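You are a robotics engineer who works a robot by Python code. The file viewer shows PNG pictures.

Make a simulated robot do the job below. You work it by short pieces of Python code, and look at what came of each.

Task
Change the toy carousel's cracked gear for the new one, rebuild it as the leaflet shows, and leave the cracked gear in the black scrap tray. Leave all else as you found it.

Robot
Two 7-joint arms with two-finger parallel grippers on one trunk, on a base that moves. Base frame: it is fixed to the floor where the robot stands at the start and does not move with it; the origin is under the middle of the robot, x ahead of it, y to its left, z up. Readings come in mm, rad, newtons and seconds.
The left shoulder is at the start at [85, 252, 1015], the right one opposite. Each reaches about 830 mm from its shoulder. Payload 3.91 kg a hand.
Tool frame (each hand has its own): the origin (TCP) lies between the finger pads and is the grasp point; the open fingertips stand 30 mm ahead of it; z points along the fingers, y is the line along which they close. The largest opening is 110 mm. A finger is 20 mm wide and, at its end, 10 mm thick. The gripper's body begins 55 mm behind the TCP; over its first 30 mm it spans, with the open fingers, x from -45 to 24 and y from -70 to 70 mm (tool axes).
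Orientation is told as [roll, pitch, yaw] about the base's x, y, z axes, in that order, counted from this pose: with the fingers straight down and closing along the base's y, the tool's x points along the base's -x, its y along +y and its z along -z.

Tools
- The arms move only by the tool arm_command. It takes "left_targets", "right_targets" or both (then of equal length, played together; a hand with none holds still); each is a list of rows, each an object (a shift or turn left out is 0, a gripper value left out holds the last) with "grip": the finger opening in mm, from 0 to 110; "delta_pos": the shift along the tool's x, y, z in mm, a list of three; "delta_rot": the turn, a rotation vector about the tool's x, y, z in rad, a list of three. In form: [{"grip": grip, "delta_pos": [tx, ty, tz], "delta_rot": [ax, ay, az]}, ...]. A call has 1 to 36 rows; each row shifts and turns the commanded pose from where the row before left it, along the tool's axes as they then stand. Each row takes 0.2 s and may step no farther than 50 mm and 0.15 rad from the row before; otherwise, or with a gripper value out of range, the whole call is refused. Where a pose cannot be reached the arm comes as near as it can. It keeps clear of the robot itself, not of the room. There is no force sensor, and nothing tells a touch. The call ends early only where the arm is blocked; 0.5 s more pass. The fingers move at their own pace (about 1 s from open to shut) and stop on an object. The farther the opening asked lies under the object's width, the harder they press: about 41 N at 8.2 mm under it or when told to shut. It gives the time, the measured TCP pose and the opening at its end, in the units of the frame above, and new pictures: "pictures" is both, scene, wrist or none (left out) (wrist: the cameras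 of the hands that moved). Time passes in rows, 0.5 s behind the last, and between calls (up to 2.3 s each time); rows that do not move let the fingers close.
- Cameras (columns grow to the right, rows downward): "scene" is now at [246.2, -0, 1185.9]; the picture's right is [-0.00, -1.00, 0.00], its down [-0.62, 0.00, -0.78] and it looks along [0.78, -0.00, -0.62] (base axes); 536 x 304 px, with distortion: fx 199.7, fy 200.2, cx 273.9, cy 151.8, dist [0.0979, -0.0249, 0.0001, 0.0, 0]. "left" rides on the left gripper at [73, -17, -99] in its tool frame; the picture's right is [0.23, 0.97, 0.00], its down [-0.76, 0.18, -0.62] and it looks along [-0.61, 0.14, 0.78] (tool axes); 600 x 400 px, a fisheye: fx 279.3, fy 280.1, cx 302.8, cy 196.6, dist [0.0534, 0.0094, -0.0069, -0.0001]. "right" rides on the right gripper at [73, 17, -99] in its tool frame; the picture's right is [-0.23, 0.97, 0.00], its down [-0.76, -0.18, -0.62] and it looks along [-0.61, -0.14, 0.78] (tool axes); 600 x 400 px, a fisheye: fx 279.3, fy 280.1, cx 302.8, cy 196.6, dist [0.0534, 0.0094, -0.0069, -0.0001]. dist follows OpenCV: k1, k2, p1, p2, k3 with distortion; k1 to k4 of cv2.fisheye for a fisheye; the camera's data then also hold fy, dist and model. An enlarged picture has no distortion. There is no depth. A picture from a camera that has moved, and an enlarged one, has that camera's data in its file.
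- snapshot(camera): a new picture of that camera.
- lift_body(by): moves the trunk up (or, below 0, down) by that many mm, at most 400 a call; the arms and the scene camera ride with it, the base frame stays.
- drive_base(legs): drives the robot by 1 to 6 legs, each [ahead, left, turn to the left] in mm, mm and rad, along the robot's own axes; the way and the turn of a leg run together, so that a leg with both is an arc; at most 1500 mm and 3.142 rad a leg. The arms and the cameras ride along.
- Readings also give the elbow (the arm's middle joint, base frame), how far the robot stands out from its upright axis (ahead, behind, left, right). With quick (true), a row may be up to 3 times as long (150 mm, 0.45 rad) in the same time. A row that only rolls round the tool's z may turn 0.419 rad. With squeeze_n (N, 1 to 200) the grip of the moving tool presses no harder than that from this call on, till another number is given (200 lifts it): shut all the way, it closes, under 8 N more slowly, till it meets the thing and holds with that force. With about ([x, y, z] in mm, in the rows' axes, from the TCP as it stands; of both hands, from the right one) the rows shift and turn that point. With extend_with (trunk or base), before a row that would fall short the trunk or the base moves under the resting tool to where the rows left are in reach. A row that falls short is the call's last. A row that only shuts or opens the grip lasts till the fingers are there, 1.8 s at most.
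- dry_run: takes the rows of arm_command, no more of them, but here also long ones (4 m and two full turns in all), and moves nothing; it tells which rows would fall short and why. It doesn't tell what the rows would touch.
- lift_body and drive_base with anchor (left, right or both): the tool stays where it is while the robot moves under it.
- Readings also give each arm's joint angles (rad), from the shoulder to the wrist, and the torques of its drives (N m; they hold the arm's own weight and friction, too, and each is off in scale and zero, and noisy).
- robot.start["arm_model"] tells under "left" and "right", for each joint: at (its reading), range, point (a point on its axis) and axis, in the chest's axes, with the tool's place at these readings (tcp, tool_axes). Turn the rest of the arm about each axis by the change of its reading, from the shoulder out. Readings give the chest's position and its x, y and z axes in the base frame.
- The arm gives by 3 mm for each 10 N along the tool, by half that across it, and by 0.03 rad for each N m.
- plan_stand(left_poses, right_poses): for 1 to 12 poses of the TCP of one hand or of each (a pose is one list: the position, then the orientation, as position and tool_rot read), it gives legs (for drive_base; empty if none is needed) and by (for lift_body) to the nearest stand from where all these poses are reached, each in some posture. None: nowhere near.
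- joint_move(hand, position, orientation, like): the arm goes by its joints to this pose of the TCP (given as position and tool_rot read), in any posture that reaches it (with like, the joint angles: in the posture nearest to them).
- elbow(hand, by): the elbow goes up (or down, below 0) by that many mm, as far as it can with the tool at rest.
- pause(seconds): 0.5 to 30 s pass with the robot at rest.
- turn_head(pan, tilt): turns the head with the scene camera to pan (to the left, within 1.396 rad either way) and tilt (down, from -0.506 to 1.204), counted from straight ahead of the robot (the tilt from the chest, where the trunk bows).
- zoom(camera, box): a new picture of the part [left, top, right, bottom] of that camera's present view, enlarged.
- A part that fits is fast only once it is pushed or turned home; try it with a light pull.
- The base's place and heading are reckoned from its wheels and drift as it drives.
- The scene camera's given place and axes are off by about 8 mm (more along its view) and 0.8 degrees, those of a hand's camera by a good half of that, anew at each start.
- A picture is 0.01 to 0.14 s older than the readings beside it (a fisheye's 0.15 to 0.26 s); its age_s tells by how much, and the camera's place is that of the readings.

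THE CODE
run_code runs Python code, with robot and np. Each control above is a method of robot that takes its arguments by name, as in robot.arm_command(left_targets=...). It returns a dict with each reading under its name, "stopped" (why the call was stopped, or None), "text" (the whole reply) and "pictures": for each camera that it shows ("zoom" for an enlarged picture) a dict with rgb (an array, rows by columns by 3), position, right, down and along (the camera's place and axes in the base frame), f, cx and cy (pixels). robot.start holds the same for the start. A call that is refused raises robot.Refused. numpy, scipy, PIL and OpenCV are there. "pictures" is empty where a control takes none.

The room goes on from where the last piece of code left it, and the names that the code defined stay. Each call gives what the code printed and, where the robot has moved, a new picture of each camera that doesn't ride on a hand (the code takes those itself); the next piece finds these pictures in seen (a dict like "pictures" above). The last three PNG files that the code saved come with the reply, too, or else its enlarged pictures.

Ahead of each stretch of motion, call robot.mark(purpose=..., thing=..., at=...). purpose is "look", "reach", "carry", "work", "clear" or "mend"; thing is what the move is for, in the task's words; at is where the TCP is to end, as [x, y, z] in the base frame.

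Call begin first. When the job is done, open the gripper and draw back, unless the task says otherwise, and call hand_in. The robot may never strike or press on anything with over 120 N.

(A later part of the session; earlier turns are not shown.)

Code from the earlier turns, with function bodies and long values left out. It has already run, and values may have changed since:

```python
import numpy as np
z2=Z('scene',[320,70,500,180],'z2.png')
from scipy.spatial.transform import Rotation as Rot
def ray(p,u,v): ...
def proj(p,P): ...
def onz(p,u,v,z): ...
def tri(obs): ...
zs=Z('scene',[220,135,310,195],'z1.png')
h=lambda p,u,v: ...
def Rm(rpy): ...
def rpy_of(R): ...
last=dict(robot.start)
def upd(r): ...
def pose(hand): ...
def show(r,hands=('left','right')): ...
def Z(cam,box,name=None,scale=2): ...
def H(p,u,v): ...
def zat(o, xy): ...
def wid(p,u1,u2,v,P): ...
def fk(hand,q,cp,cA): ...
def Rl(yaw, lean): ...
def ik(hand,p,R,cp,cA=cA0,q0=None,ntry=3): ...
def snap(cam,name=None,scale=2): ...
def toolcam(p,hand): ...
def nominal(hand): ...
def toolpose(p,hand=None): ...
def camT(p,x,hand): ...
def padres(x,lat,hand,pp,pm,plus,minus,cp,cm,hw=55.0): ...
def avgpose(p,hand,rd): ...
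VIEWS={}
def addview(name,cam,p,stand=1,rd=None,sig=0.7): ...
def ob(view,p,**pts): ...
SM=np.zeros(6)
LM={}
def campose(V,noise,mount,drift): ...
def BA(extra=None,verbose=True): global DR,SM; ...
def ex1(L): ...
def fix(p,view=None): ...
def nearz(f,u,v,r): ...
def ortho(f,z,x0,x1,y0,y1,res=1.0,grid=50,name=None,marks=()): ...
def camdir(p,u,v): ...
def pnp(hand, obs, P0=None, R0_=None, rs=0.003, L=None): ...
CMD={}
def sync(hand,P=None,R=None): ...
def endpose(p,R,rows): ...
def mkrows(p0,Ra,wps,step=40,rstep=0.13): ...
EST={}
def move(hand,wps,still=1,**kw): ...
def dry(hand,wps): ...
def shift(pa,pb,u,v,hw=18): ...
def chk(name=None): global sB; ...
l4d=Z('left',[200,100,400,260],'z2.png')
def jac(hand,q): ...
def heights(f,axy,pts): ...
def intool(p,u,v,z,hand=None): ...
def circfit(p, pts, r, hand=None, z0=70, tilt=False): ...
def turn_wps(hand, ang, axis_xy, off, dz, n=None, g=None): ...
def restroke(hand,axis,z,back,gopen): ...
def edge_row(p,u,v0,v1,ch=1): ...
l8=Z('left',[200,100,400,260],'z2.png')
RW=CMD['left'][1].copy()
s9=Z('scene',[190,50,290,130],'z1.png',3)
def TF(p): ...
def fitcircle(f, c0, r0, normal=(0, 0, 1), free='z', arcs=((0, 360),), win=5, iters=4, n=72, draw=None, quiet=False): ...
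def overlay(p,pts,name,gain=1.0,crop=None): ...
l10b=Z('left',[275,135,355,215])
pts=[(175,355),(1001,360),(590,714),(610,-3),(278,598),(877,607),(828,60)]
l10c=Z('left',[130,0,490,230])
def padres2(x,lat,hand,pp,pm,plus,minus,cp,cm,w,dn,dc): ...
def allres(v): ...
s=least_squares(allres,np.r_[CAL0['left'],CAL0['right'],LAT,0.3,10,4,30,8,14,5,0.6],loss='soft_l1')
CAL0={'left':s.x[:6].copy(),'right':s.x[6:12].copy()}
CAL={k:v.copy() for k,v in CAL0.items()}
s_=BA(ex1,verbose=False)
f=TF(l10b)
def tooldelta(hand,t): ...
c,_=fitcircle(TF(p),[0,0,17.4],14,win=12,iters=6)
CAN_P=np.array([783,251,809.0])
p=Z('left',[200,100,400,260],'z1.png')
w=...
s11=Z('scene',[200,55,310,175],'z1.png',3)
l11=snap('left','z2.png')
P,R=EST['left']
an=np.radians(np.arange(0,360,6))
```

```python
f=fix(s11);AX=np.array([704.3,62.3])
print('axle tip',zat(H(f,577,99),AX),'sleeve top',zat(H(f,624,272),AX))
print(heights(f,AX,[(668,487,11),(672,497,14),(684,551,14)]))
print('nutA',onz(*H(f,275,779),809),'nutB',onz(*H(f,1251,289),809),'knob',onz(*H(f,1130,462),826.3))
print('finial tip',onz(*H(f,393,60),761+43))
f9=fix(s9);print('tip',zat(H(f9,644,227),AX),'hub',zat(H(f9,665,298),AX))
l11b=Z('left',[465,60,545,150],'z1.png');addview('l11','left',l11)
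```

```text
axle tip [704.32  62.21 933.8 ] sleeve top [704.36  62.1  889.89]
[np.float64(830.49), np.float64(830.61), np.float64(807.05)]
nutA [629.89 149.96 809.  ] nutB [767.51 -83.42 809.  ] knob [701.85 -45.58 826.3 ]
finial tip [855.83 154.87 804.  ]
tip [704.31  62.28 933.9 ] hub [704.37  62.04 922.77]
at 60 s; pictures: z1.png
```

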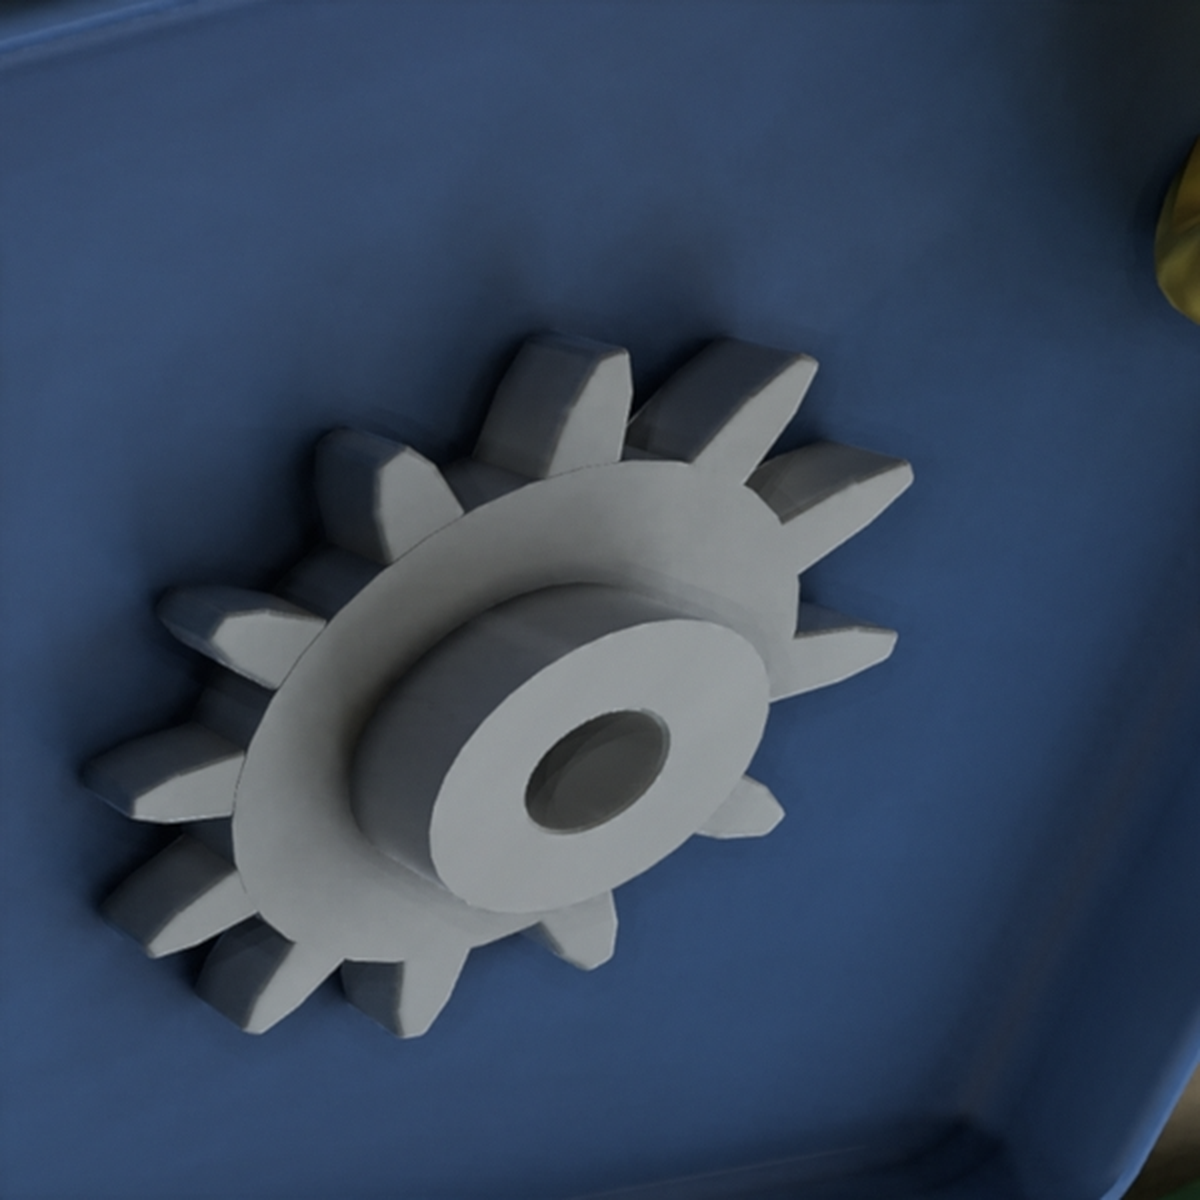

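```python
CAN_P=np.array([783,250,807.3])
r=move('left',[dict(p=CAN_P+[0,0,8],step=15),dict(p=CAN_P,step=4)],still=1)
p=Z('left',[275,135,355,215]);c,_=fitcircle(TF(p),[-.3,0,16],14,win=8,iters=5)
robot.mark(purpose='clear',thing='canopy',at=(CAN_P+[0,0,50]).tolist())
r=move('left',[dict(g=40)],still=1)
p=Z('left',[275,135,355,215]);CAN_T,_=fitcircle(TF(p),c,14,win=10,iters=5)
robot.mark(purpose='reach',thing='sleeve',at=[703.6,62.7,897])
w=[dict(d=[0,0,30],step=20,g=36),dict(p=[775,225,920]),dict(p=[735,130,980]),dict(p=[703.6,62.7,982]),dict(p=[703.6,62.7,912],step=25),dict(p=[703.6,62.7,897],step=8)]
r=move('left',w,still=1)
l12=Z('left',[200,100,400,260],'z2.png')
```

```text
left cmd [783.  250.  807.3] est [783.72 251.94 808.56] err [0.72 1.94 1.26] rot err mrad [-1.94  0.08 -1.92] w 26.8 stopped None
   q [2.307, 0.885, -1.775, 1.897, -1.529, 1.443, 2.307] tau [17.14, -2.04, 7.61, -1.04, -0.03, -0.01, -0.01] chest [345.5, 0.3, 1024.3] t 61.4
circle [-0.3   0.07 16.01] r 14 median res px 0.17
left cmd [783.  250.  807.3] est [783.03 251.64 807.91] err [0.03 1.64 0.61] rot err mrad [-1.98 -0.1  -2.03] w 39.7 stopped None
   q [2.307, 0.887, -1.775, 1.901, -1.531, 1.443, 2.309] tau [16.97, -2.24, 7.73, -1.52, 0.07, 0.03, -0.02] chest [345.4, 0.3, 1024.3] t 62.2
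circle [-0.25  0.37 16.03] r 14 median res px 0.12
left cmd [703.6  62.7 897. ] est [703.43  64.09 896.82] err [-0.17  1.39 -0.18] rot err mrad [-1.42  0.12 -2.35] w 35.8 stopped None
   q [2.482, 0.447, -1.672, 2.002, -1.311, 1.485, 2.834] tau [16.71, -0.11, 6.89, -2.94, -0.04, -0.05, 0.0] chest [344.6, 0.5, 1026.7] t 65.7
at 66 s; pictures: scene, z2.png
```

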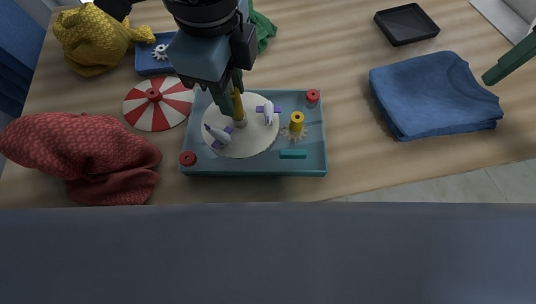

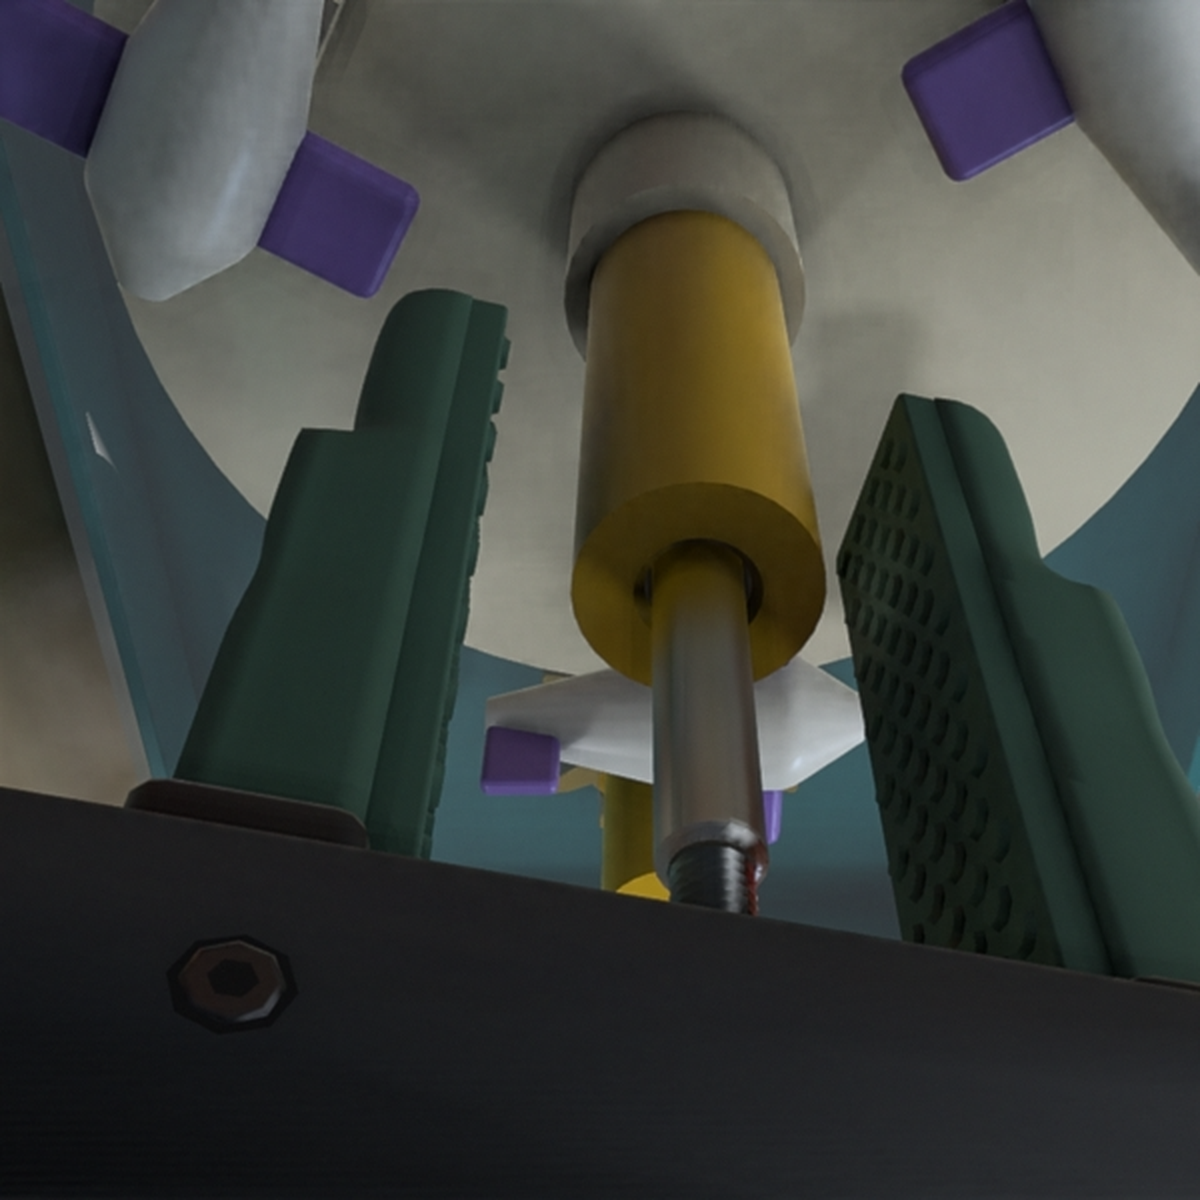

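```python
c0=circfit(l12,[(572,590),(826,590),(699,482),(640,676),(775,668)],11,z0=8);print(c0)
p=Z('left',[275,155,355,235]);d=[];c,_=fitcircle(TF(p),c0[0],11,win=4,draw=d,arcs=((-140,140),))
c2,_=fitcircle(TF(p),c,5.5,free='r',win=5,draw=d,arcs=((-110,110),))
c3,_=fitcircle(TF(l12),c+[0,0,60],11,free='',win=3,arcs=((-70,70),))
overlay(p,d,'z1.png',1.5)
```

```text
(array([-3.06,  2.16,  9.83]), array([ 0.2 ,  0.06, -0.13, -0.2 ,  0.06]))
circle [-2.01  1.72  7.69] r 11 median res px 0.11
circle [-2.03  1.73  7.69] r 5.6 median res px 0.15
circle [-1.9   1.61 67.69] r 11 median res px 0.11
at 66 s; pictures: z1.png
```

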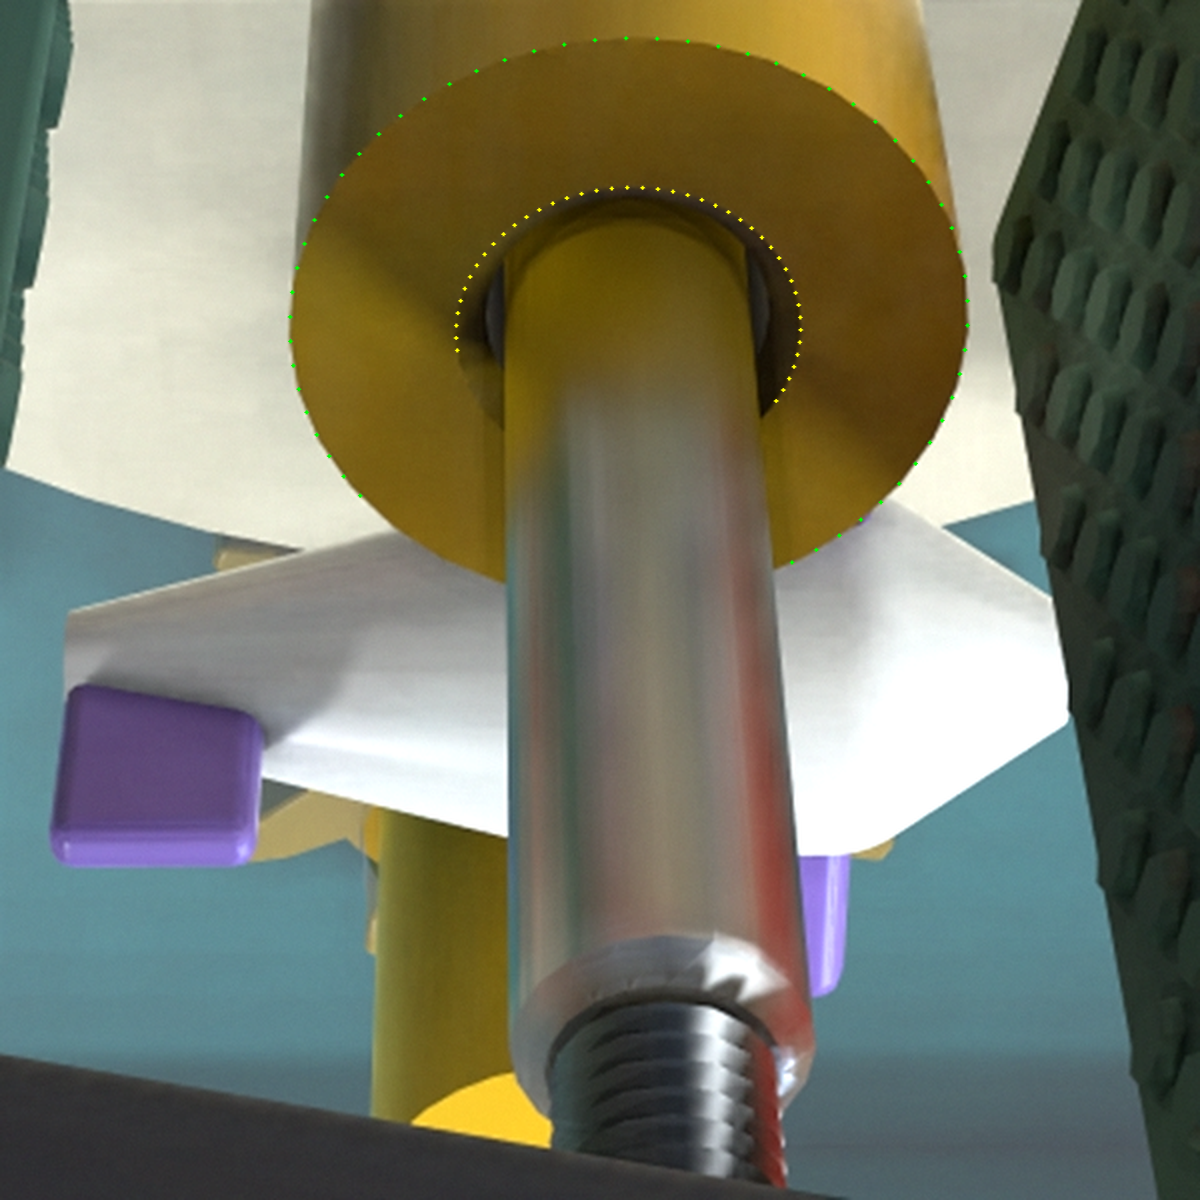

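```python
sync('left',*EST['left']);
robot.mark(purpose='reach',thing='sleeve',at=[704.6,61.8,897])
r=move('left',[dict(d=tooldelta('left',[-2.0,1.7,0]),R=RW),dict(g=0)],still=1)
p=Z('left',[275,155,355,235]);c,_=fitcircle(TF(p),[0,0,7.5],11,win=12,iters=6,arcs=((-140,140),))
SLV_G=EST['left'][0].copy()
SLV_P=np.array([864,98,759+60+c[2]])
robot.mark(purpose='carry',thing='sleeve',at=SLV_P.tolist())
r=move('left',[dict(d=[0,0,4]),dict(d=[0,0,116],step=12)],still=0)
chk()
w=[dict(d=[0,0,5]),dict(p=[770,78,1015]),dict(p=[850,95,930]),dict(p=SLV_P+[0,0,45]),dict(p=SLV_P+[0,0,10],step=18),dict(p=SLV_P+[0,0,1.5],step=4)]
r=move('left',w,still=1)
p=Z('left',[275,155,355,235]);c,_=fitcircle(TF(p),c,11,win=8,iters=6)
l13=Z('left',[200,80,400,260],'z2.png')
```

```text
left cmd [704.55  61.72 896.82] est [704.1   61.76 896.59] err [-0.45  0.04 -0.23] rot err mrad [-1.75 -0.5  -2.27] w 20.4 stopped None
   q [2.48, 0.44, -1.672, 1.993, -1.311, 1.485, 2.834] tau [17.44, -0.73, 7.23, -2.64, 0.07, 0.04, -0.01] chest [344.7, 0.6, 1026.6] t 66.6
circle [-0.36  0.04  7.41] r 11 median res px 0.09
left cmd [ 704.55   61.72 1016.82] est [ 704.27   61.06 1017.63] err [-0.28 -0.66  0.81] rot err mrad [ 1.02  1.07 -0.5 ] w 20.4 stopped None
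   q [2.665, 0.414, -1.534, 1.829, -1.08, 1.676, 2.758] tau [17.22, -0.32, 6.78, -4.37, 0.01, 0.15, -0.03] chest [345.0, 0.6, 1025.0] t 69.3
{'cloth': [1.22, -1.31, 1.0], 'nutA': [-4.08, -1.49, 0.96], 'nutB': [-1.65, -1.53, 1.0], 'knob': [-2.28, -1.48, 0.99], 'NR': [-2.29, -0.54, 1.0], 'NL': [-3.97, -1.39, 0.99]}
left cmd [864.    98.   827.91] est [864.85  96.98 828.73] err [ 0.85 -1.02  0.82] rot err mrad [ 1.42 -0.66 -2.11] w 20.4 stopped None
   q [2.276, 0.367, -1.707, 1.408, -1.466, 1.487, 2.339] tau [21.41, -0.22, 7.3, -1.83, 0.01, -0.03, -0.03] chest [345.2, 0.4, 1026.2] t 72.2
circle [-0.4   0.06  7.41] r 11 median res px 0.08
at 72 s; pictures: scene, z2.png
```

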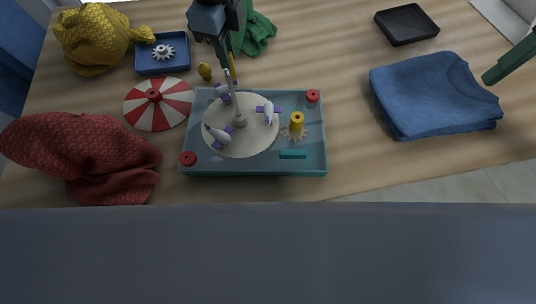

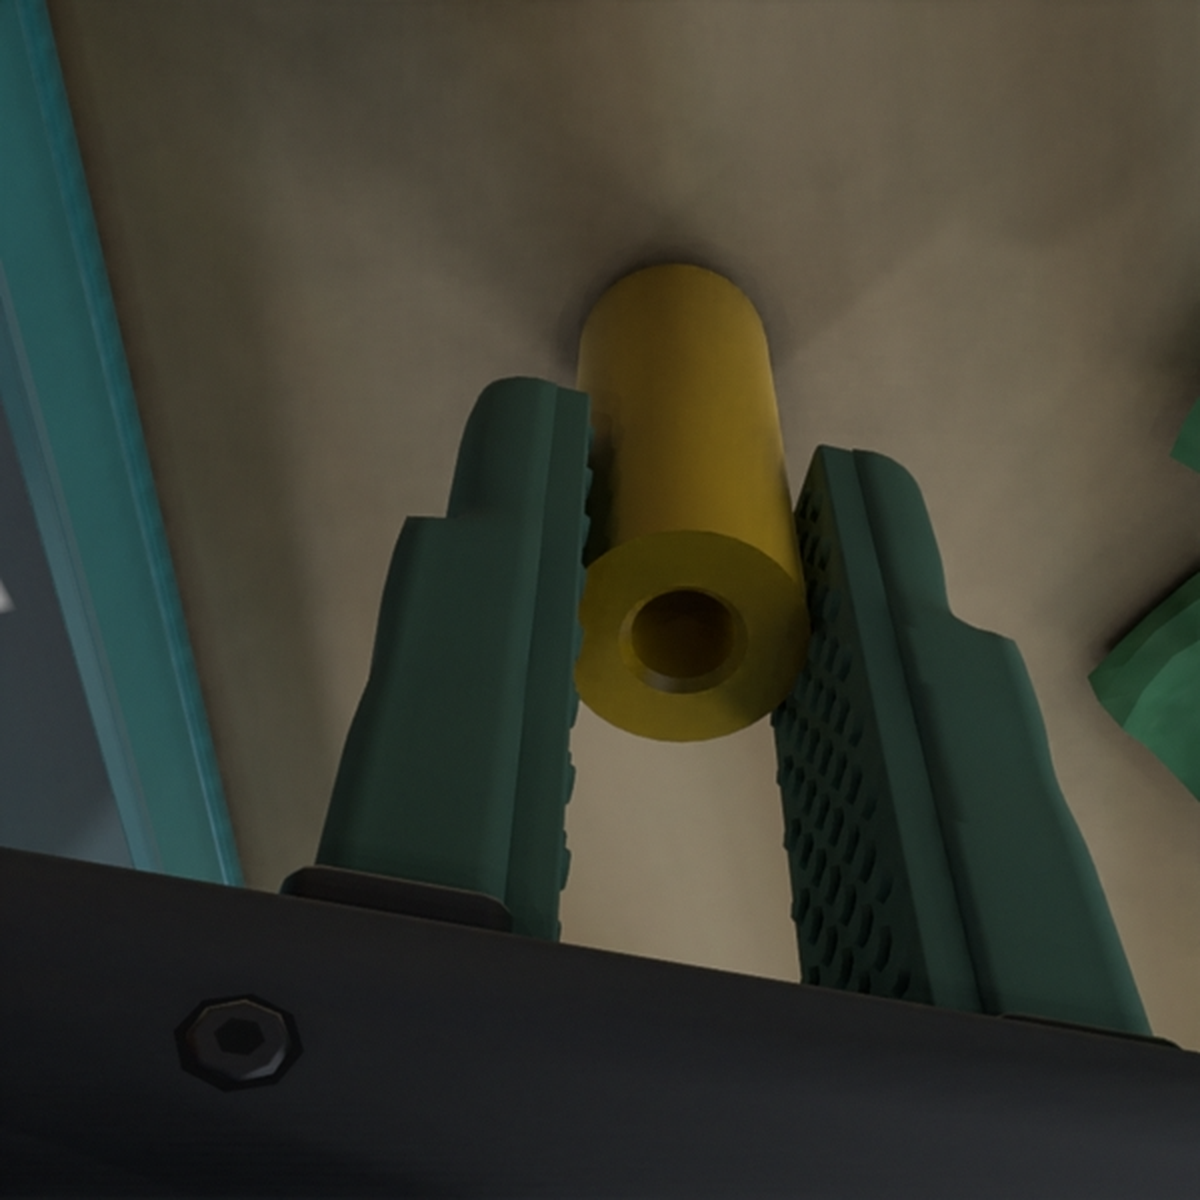

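```python
addview('l12','left',l12,rd=None) if False else None
r=move('left',[dict(d=[0,0,-2.2])],still=0)
robot.mark(purpose='clear',thing='sleeve',at=[760,250,960])
r=move('left',[dict(g=38)],still=1)
SLV_P=EST['left'][0].copy()
p=Z('left',[275,155,355,235]);SLV_T,_=fitcircle(TF(p),c,11,win=10,iters=6)
# l12 pose from its own picture
Pq,Rq=toolpose(l12,'left');V=dict(cam='left',P=Pq,R=Rq,stand=1);cc,CC=campose(V,np.zeros(6),CAL['left'],None);f12=dict(l12,position=cc,right=CC[:,0],down=CC[:,1],along=CC[:,2])
s14=Z('scene',[235,90,300,135],'z1.png',3);s14b=Z('scene',[195,115,260,160],'z2.png',3)
```

```text
left cmd [864.    98.   825.71] est [864.31  98.92 826.06] err [0.31 0.92 0.35] rot err mrad [0.4  0.06 0.55] w 20.4 stopped None
   q [2.272, 0.37, -1.709, 1.41, -1.47, 1.484, 2.337] tau [21.19, -0.55, 7.5, -1.33, 0.08, 0.0, -0.05] chest [345.2, 0.4, 1026.2] t 72.7
left cmd [864.    98.   825.71] est [864.31  97.67 827.02] err [ 0.31 -0.33  1.31] rot err mrad [ 0.89 -0.55 -0.22] w 37.7 stopped None
   q [2.272, 0.367, -1.709, 1.408, -1.47, 1.484, 2.339] tau [21.35, -1.19, 7.34, -1.66, 0.04, 0.02, -0.04] chest [345.2, 0.4, 1026.2] t 73.5
circle [ 0.76 -0.28  7.31] r 11 median res px 0.04
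at 74 s; pictures: scene, z1.png, z2.png
```

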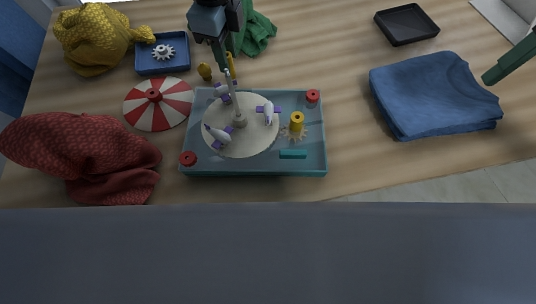

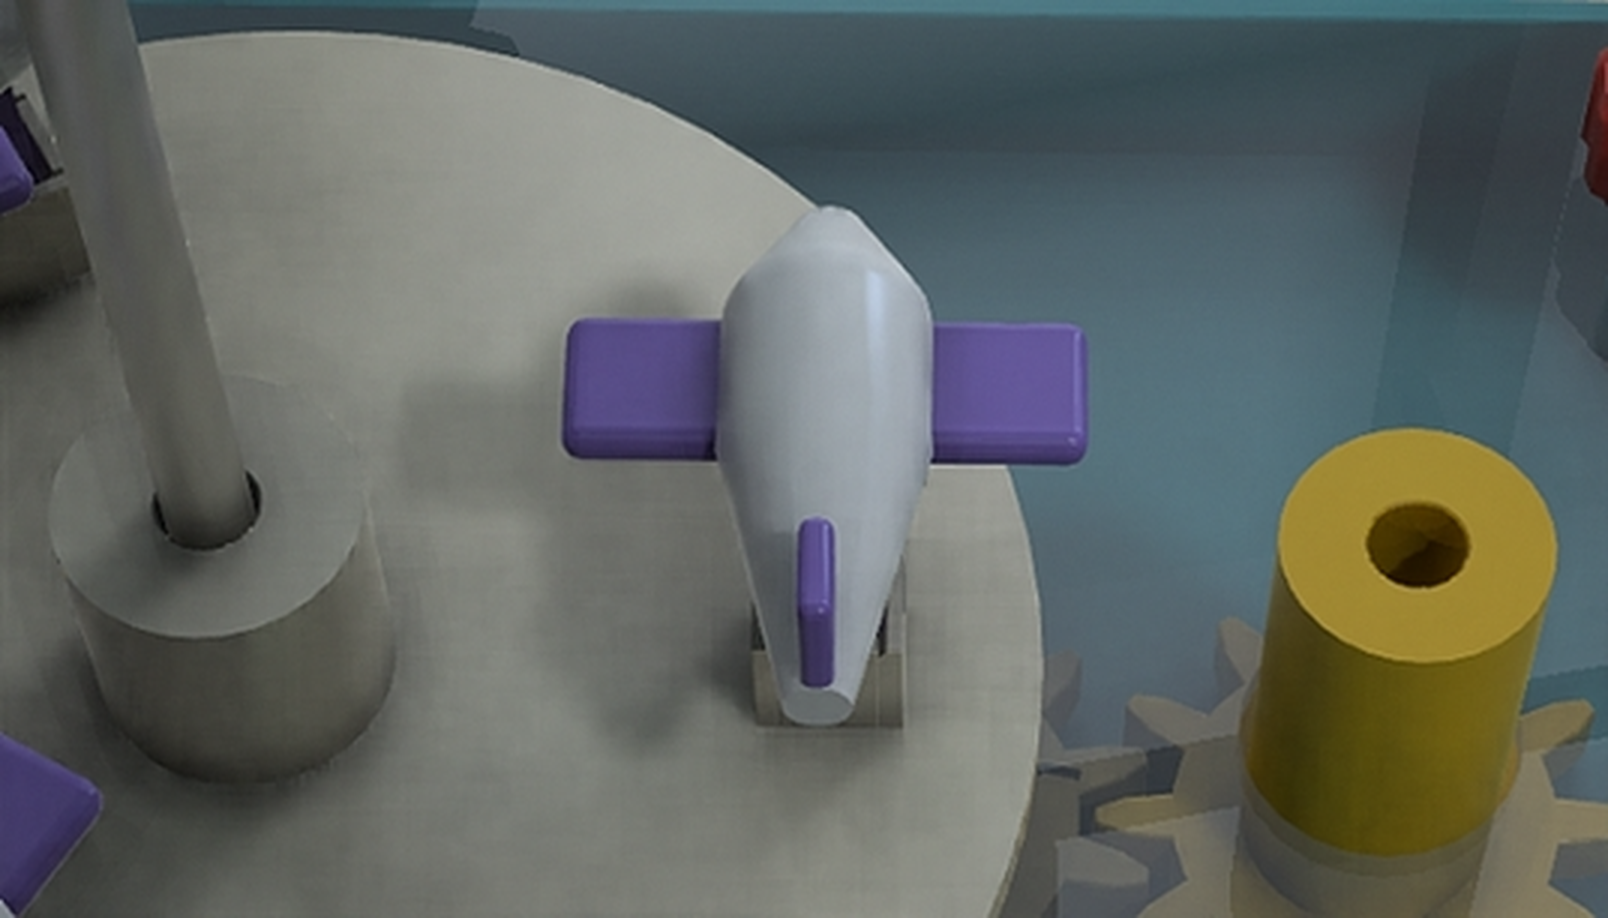

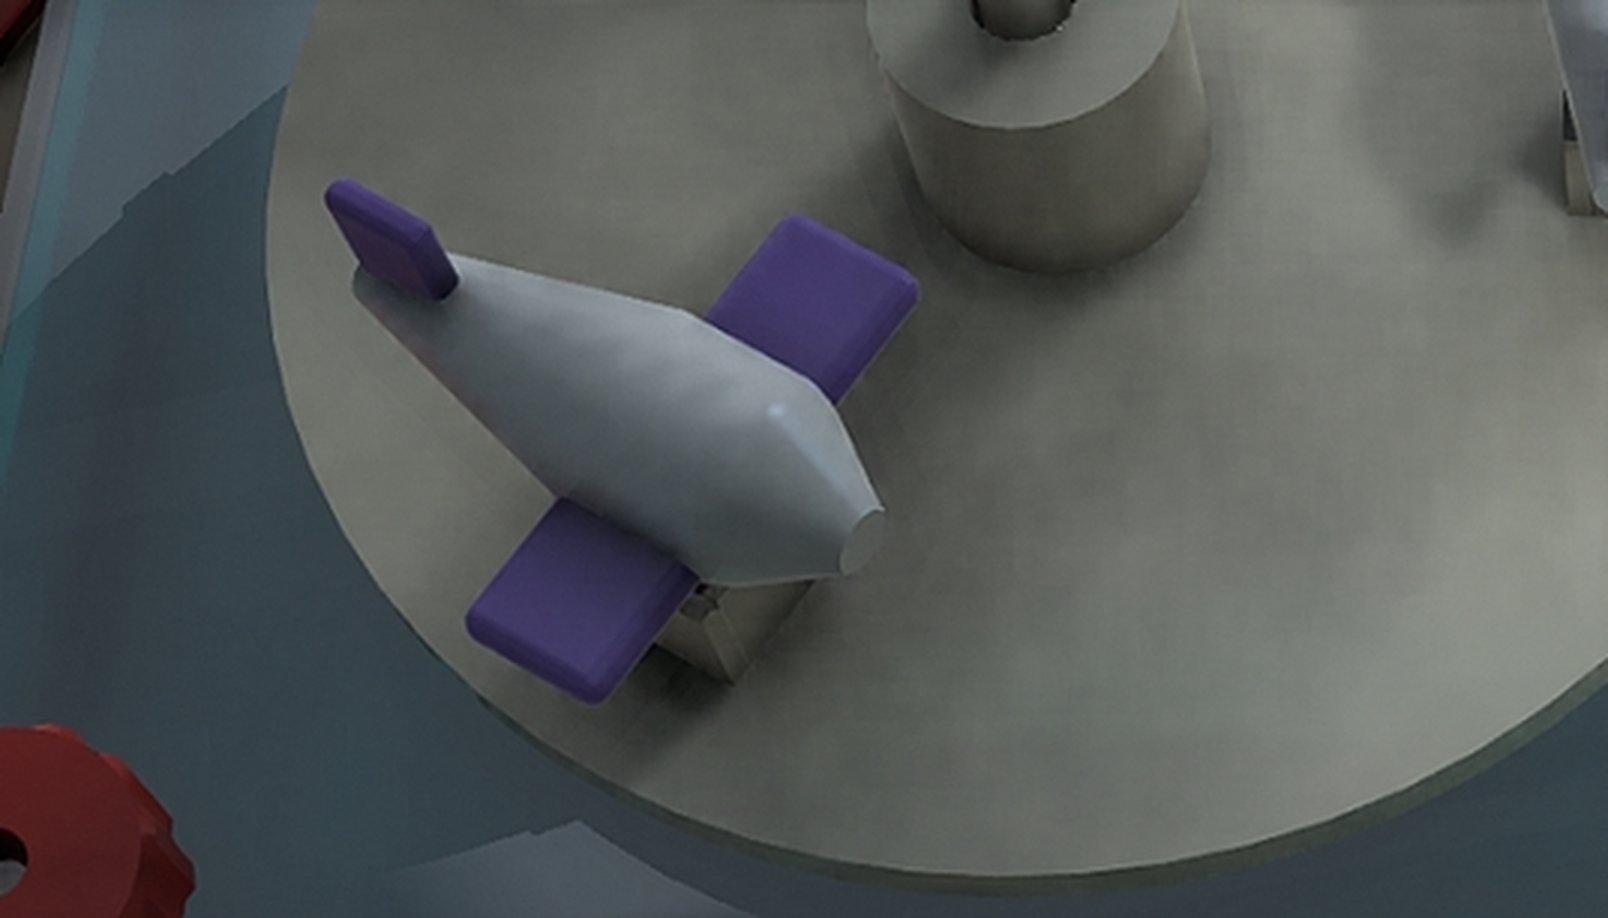

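```python
fa=fix(s14);fb=fix(s14b);f1=fix(zs,'s0');f1=dict(f1,position=f1['position']+[0.8,2.6,0])
print('fin rear top',tri([H(fa,816,608),H(f12,486,788)]))
print('fin front top',tri([H(fa,816,523),H(f12,554,789)]))
print('tail',tri([H(fa,817,705),H(f1,590,177)]))
print('nose2',tri([H(fb,861,541),H(f1,340,260)]))
print('fin2',tri([H(fb,338,188),H(f1,182,159)]))
print('wing1 outer rear',tri([H(fa,1080,442),H(f1,671,116)]))
print('wing2 outer front',tri([H(fb,595,682),H(f1,250,291)]),'inner',tri([H(fb,912,283),H(f1,357,203)]))
print('hub top',onz(*H(fa,208,506),830.6))
c,_=fitcircle(fa,[704.3,62.3,830.6],14,free='',win=6,arcs=((60,300),))
# size of the hand camera's housing, from the first head picture
f0=fix(z2,'s0');V=VIEWS['r0'];d=[]
c0,C0=nominal('right')
for sx,sy,sz in[(15,15,20),(21,21,23)]:
    B=np.array([[a*sx,b*sy,cz] for a in(-1,1) for b in(-1,1) for cz in(0,-sz*1.5)])@C0.T+c0
    d.append(proj(f0,B@V['R'].T+V['P']))
B=np.array([[a,b,cz] for a in(-45,24) for b in(-70,70) for cz in(-55,-85)],float);d.append(proj(f0,B@V['R'].T+V['P']))
overlay(z2,d,'z1.png',1.3) if 'scale' in z2 else overlay(dict(z2,scale=2),d,'z1.png',1.3)
```

```text
fin rear top (array([678.42,   7.4 , 852.05]), [0.1, 0.1])
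fin front top (array([686.86,   7.26, 852.1 ]), [0.3, 0.3])
tail (array([676.98,   7.39, 839.37]), [0.2, 0.2])
nose2 (array([644.75,  69.96, 839.12]), [0.0, 0.0])
fin2 (array([671.16, 112.03, 851.06]), [0.1, 0.1])
wing1 outer rear (array([703.37, -15.12, 839.42]), [0.1, 0.1])
wing2 outer front (array([631.7 ,  90.28, 840.49]), [0.3, 0.3]) inner (array([670.61,  68.15, 836.37]), [0.0, 0.0])
hub top [703.34  61.58 830.6 ]
circle [703.74  61.7  830.6 ] r 14 median res px 0.19
at 74 s; pictures: z1.png
```

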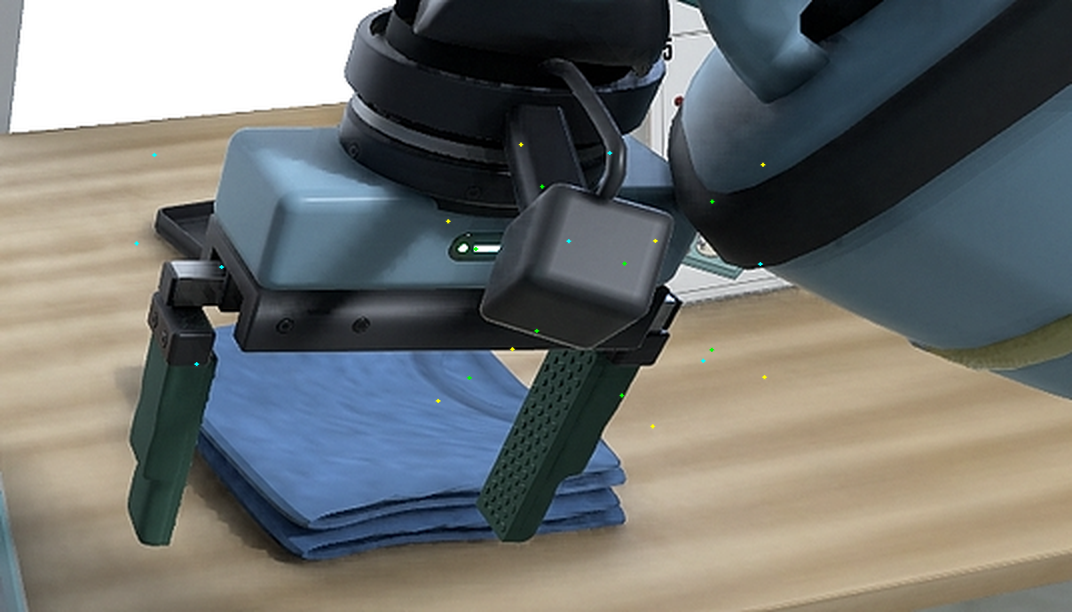

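```python
def move2(wl,wr,still=1,**kw):
    rows={h_:mkrows(*CMD[h_],w_) for h_,w_ in(('left',wl),('right',wr))};n=max(len(v) for v in rows.values())+still
    for h_ in rows: rows[h_]=rows[h_]+[{'delta_pos':[0.,0.,0.]}]*(n-len(rows[h_]))
    r=upd(robot.arm_command(left_targets=rows['left'],right_targets=rows['right'],**kw))
    for hand in rows:
        CMD[hand]=endpose(*CMD[hand],rows[hand]);EST[hand]=avgpose(snap(hand),hand,last);P,Q=EST[hand]
        print(hand,'cmd',CMD[hand][0],'est',P,'err',P-CMD[hand][0],'rot err mrad',Rot.from_matrix(Q@CMD[hand][1].T).as_rotvec()*1000,'w',last[hand+'_grip_width'],'stopped',r['stopped'])
        print('   q',last[hand+'_joint angles'],'tau',last[hand+'_joint torques'],'chest',last['chest position'],'t',last['time'])
    if r['stopped'] or 'short' in r['text']: print(r['text'])
    return r
def yaw_of(hand): return rpy_of(CMD[hand][1])[2]
def dryfull(hand,wps):
    rows=mkrows(*CMD[hand],wps);print(len(rows),robot.dry_run(**{hand+'_targets':rows[:36]})['text'])
sync('right');sync('left')
RP=Rl(28,42);GP=np.array([703.8,62,823.5]);zt=RP[:,2]
wr=[dict(p=[670,-170,935],R=Rl(14,21),g=42),dict(p=GP-110*zt+[0,-25,0],R=RP),dict(p=GP-75*zt,step=20),dict(p=GP-50*zt,step=13)]
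dryfull('right',wr+[dict(p=GP-20*zt),dict(d=[0,0,150])])
print(yaw_of('left'))
def roll_path(pts,ang,rs=0.14):
    # a path through pts while turning by ang (anticlockwise from above), shared by length
    return None
wl=[dict(d=[0,0,50],step=25),dict(p=[800,200,920],rv=[0,0,0.45]),dict(p=[660,262,925],rv=[0,0,0.75],g=44),dict(rv=[0,0,4.4],rstep=0.41)]
dryfull('left',wl+[dict(p=[630,150,880]),dict(p=[630,150,826])])
```

```text
21 right hand would fall short: row 8, 9, 10 (row 8: joint 4 at its end (1 is at the shoulder); short by 23.0 mm and 0.07 rad; another posture of the arm reaches the last pose; with extend_with the robot looks for a place from which the rows are in reach)
-1.8334043755829246
29 every row is in reach
at 74 s; pictures: scene
```

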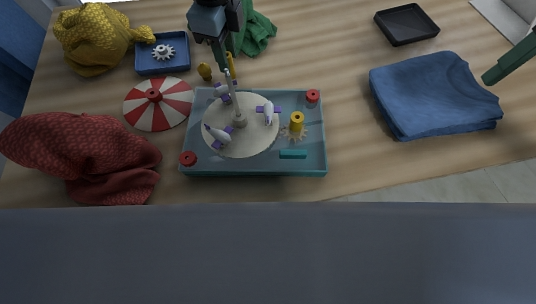

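```python
wr=[dict(p=[735,-180,940],R=Rl(12,16),g=42),dict(p=[682,8,922],R=RP),dict(p=GP-62*zt+[0,0,14],step=20),dict(p=GP-48*zt,step=10)]
dryfull('right',wr+[dict(p=GP-20*zt),dict(d=[0,0,150])])
wl=[dict(d=[0,0,50],step=25),dict(p=[800,200,920],rv=[0,0,0.45]),dict(p=[660,262,925],rv=[0,0,0.75],g=44),dict(rv=[0,0,4.3],rstep=0.41)]
t_=robot.dry_run(left_targets=mkrows(*CMD['left'],wl))['text'];print(t_)
if 'every' in t_ and 'every' in robot.dry_run(right_targets=mkrows(*CMD['right'],wr))['text']:
    robot.mark(purpose='reach',thing='platform with the planes',at=(GP-48*zt).tolist())
    r=move2(wl,wr)
    r15=snap('right','z1.png');r15a=Z('right',[200,80,400,260],'z2.png')
```

```text
22 every row is in reach
every row is in reach
left cmd [660. 262. 925.] est [659.55 261.57 924.25] err [-0.45 -0.43 -0.75] rot err mrad [-0.37 -2.06 -1.62] w 44.4 stopped None
   q [2.204, 1.084, -1.232, 2.307, -1.316, 1.826, -2.936] tau [12.69, -1.52, 6.33, -2.98, -0.05, 0.1, -0.05] chest [344.2, 0.1, 1025.3] t 78.5
right cmd [675.44  46.92 859.17] est [675.07  47.82 865.46] err [-0.38  0.9   6.29] rot err mrad [ 7.72 -7.26  2.56] w 41.0 stopped None
   q [2.18, 0.215, -1.604, 2.32, 0.808, -1.58, 1.623] tau [8.92, -0.17, 3.6, -1.55, 0.57, 0.03, -0.14] chest [344.2, 0.1, 1025.3] t 78.5
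at 79 s; pictures: scene, z1.png, z2.png
```

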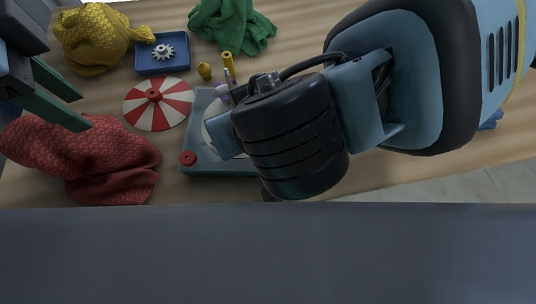

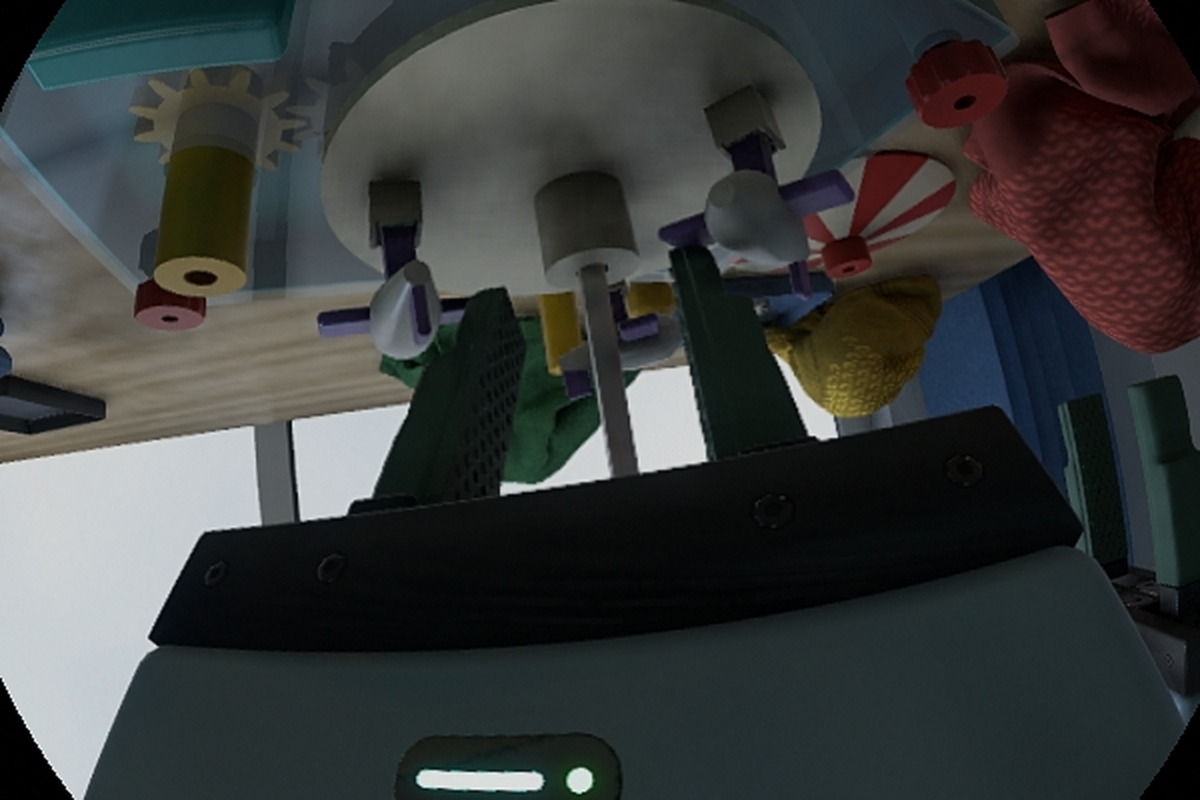

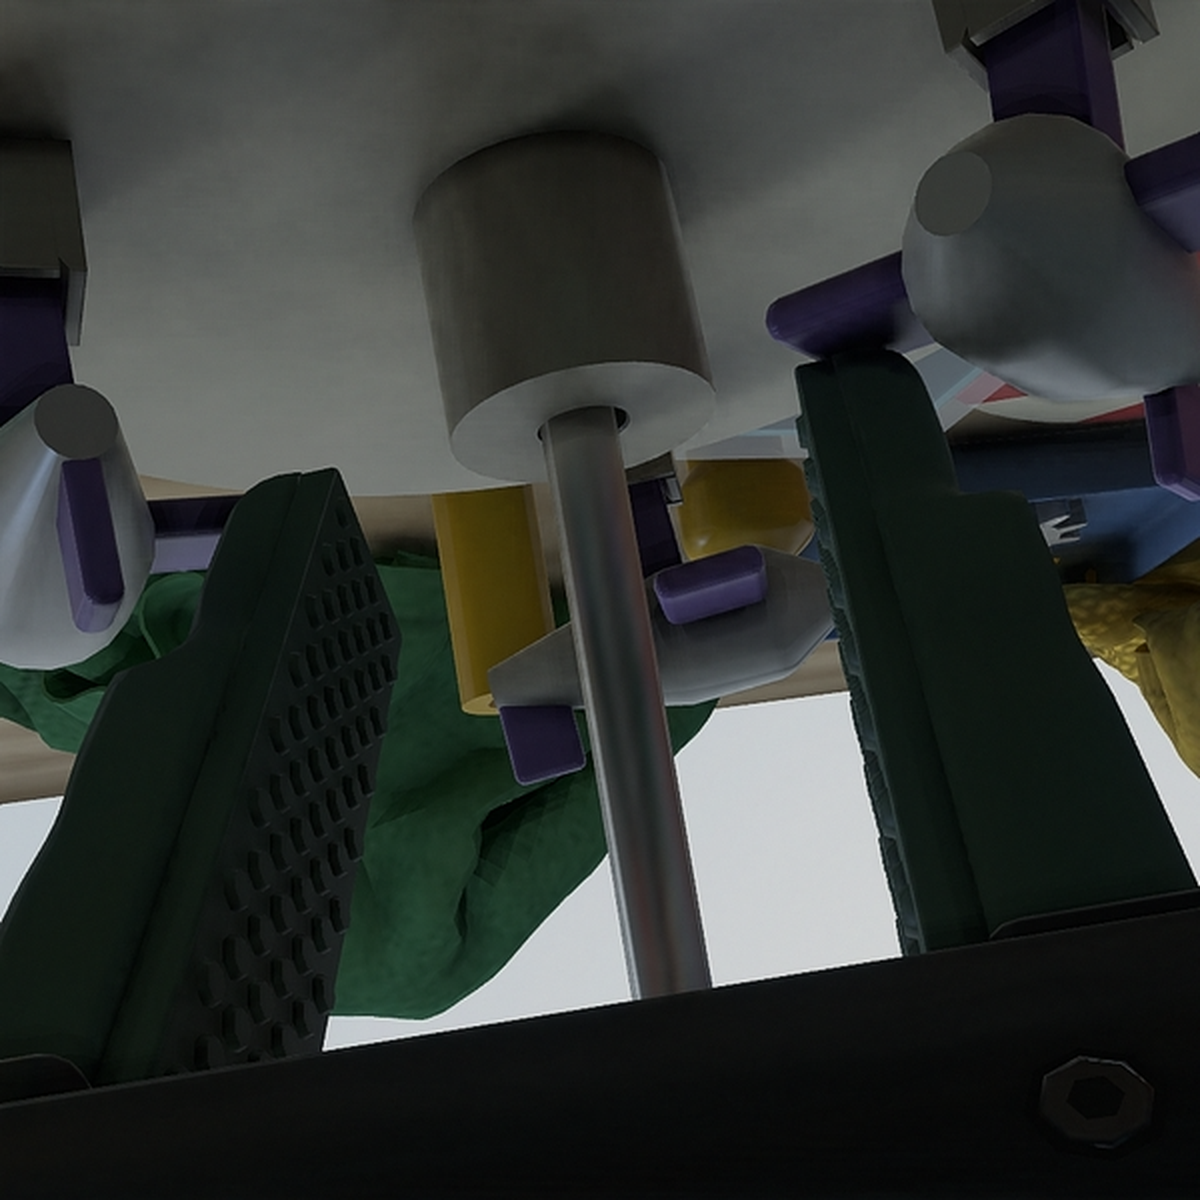

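```python
def about_axis(hand,axy,ang,dz=0,n=None):
    p,R=CMD[hand] if isinstance(hand,str) else hand;n=n or int(np.ceil(abs(ang)/0.13));w=[];c=np.r_[axy,0]
    for i in range(1,n+1):
        Q=Rot.from_rotvec([0,0,ang*i/n]).as_matrix();w.append(dict(p=c+Q@(p-c)+[0,0,dz*i/n],R=Q@R,rstep=0.149))
    return w
p0=CMD['right'][0]+[0,0,36]
w=[dict(p=p0,step=12)]+about_axis((p0,RP),GP[:2],np.radians(67))
dryfull('right',w+[dict(p=GP-20*Rl(95,42)[:,2]),dict(d=[0,0,150])])
robot.mark(purpose='mend',thing='platform with the planes',at=w[-1]['p'].tolist())
r=move('right',w)
r16=snap('right','z1.png');r16a=Z('right',[200,20,400,220],'z2.png')
```

```text
18 every row is in reach
right cmd [706.6   30.   895.17] est [707.54  29.59 894.9 ] err [ 0.94 -0.42 -0.27] rot err mrad [ 0.95  6.64 -0.11] w 41.9 stopped None
   q [2.159, 0.546, -1.478, 2.026, 1.74, -0.932, -0.218] tau [13.77, -0.55, 8.57, -1.18, 0.07, 0.59, 0.03] chest [345.0, 1.2, 1026.1] t 81.3
at 81 s; pictures: scene, z1.png, z2.png
```

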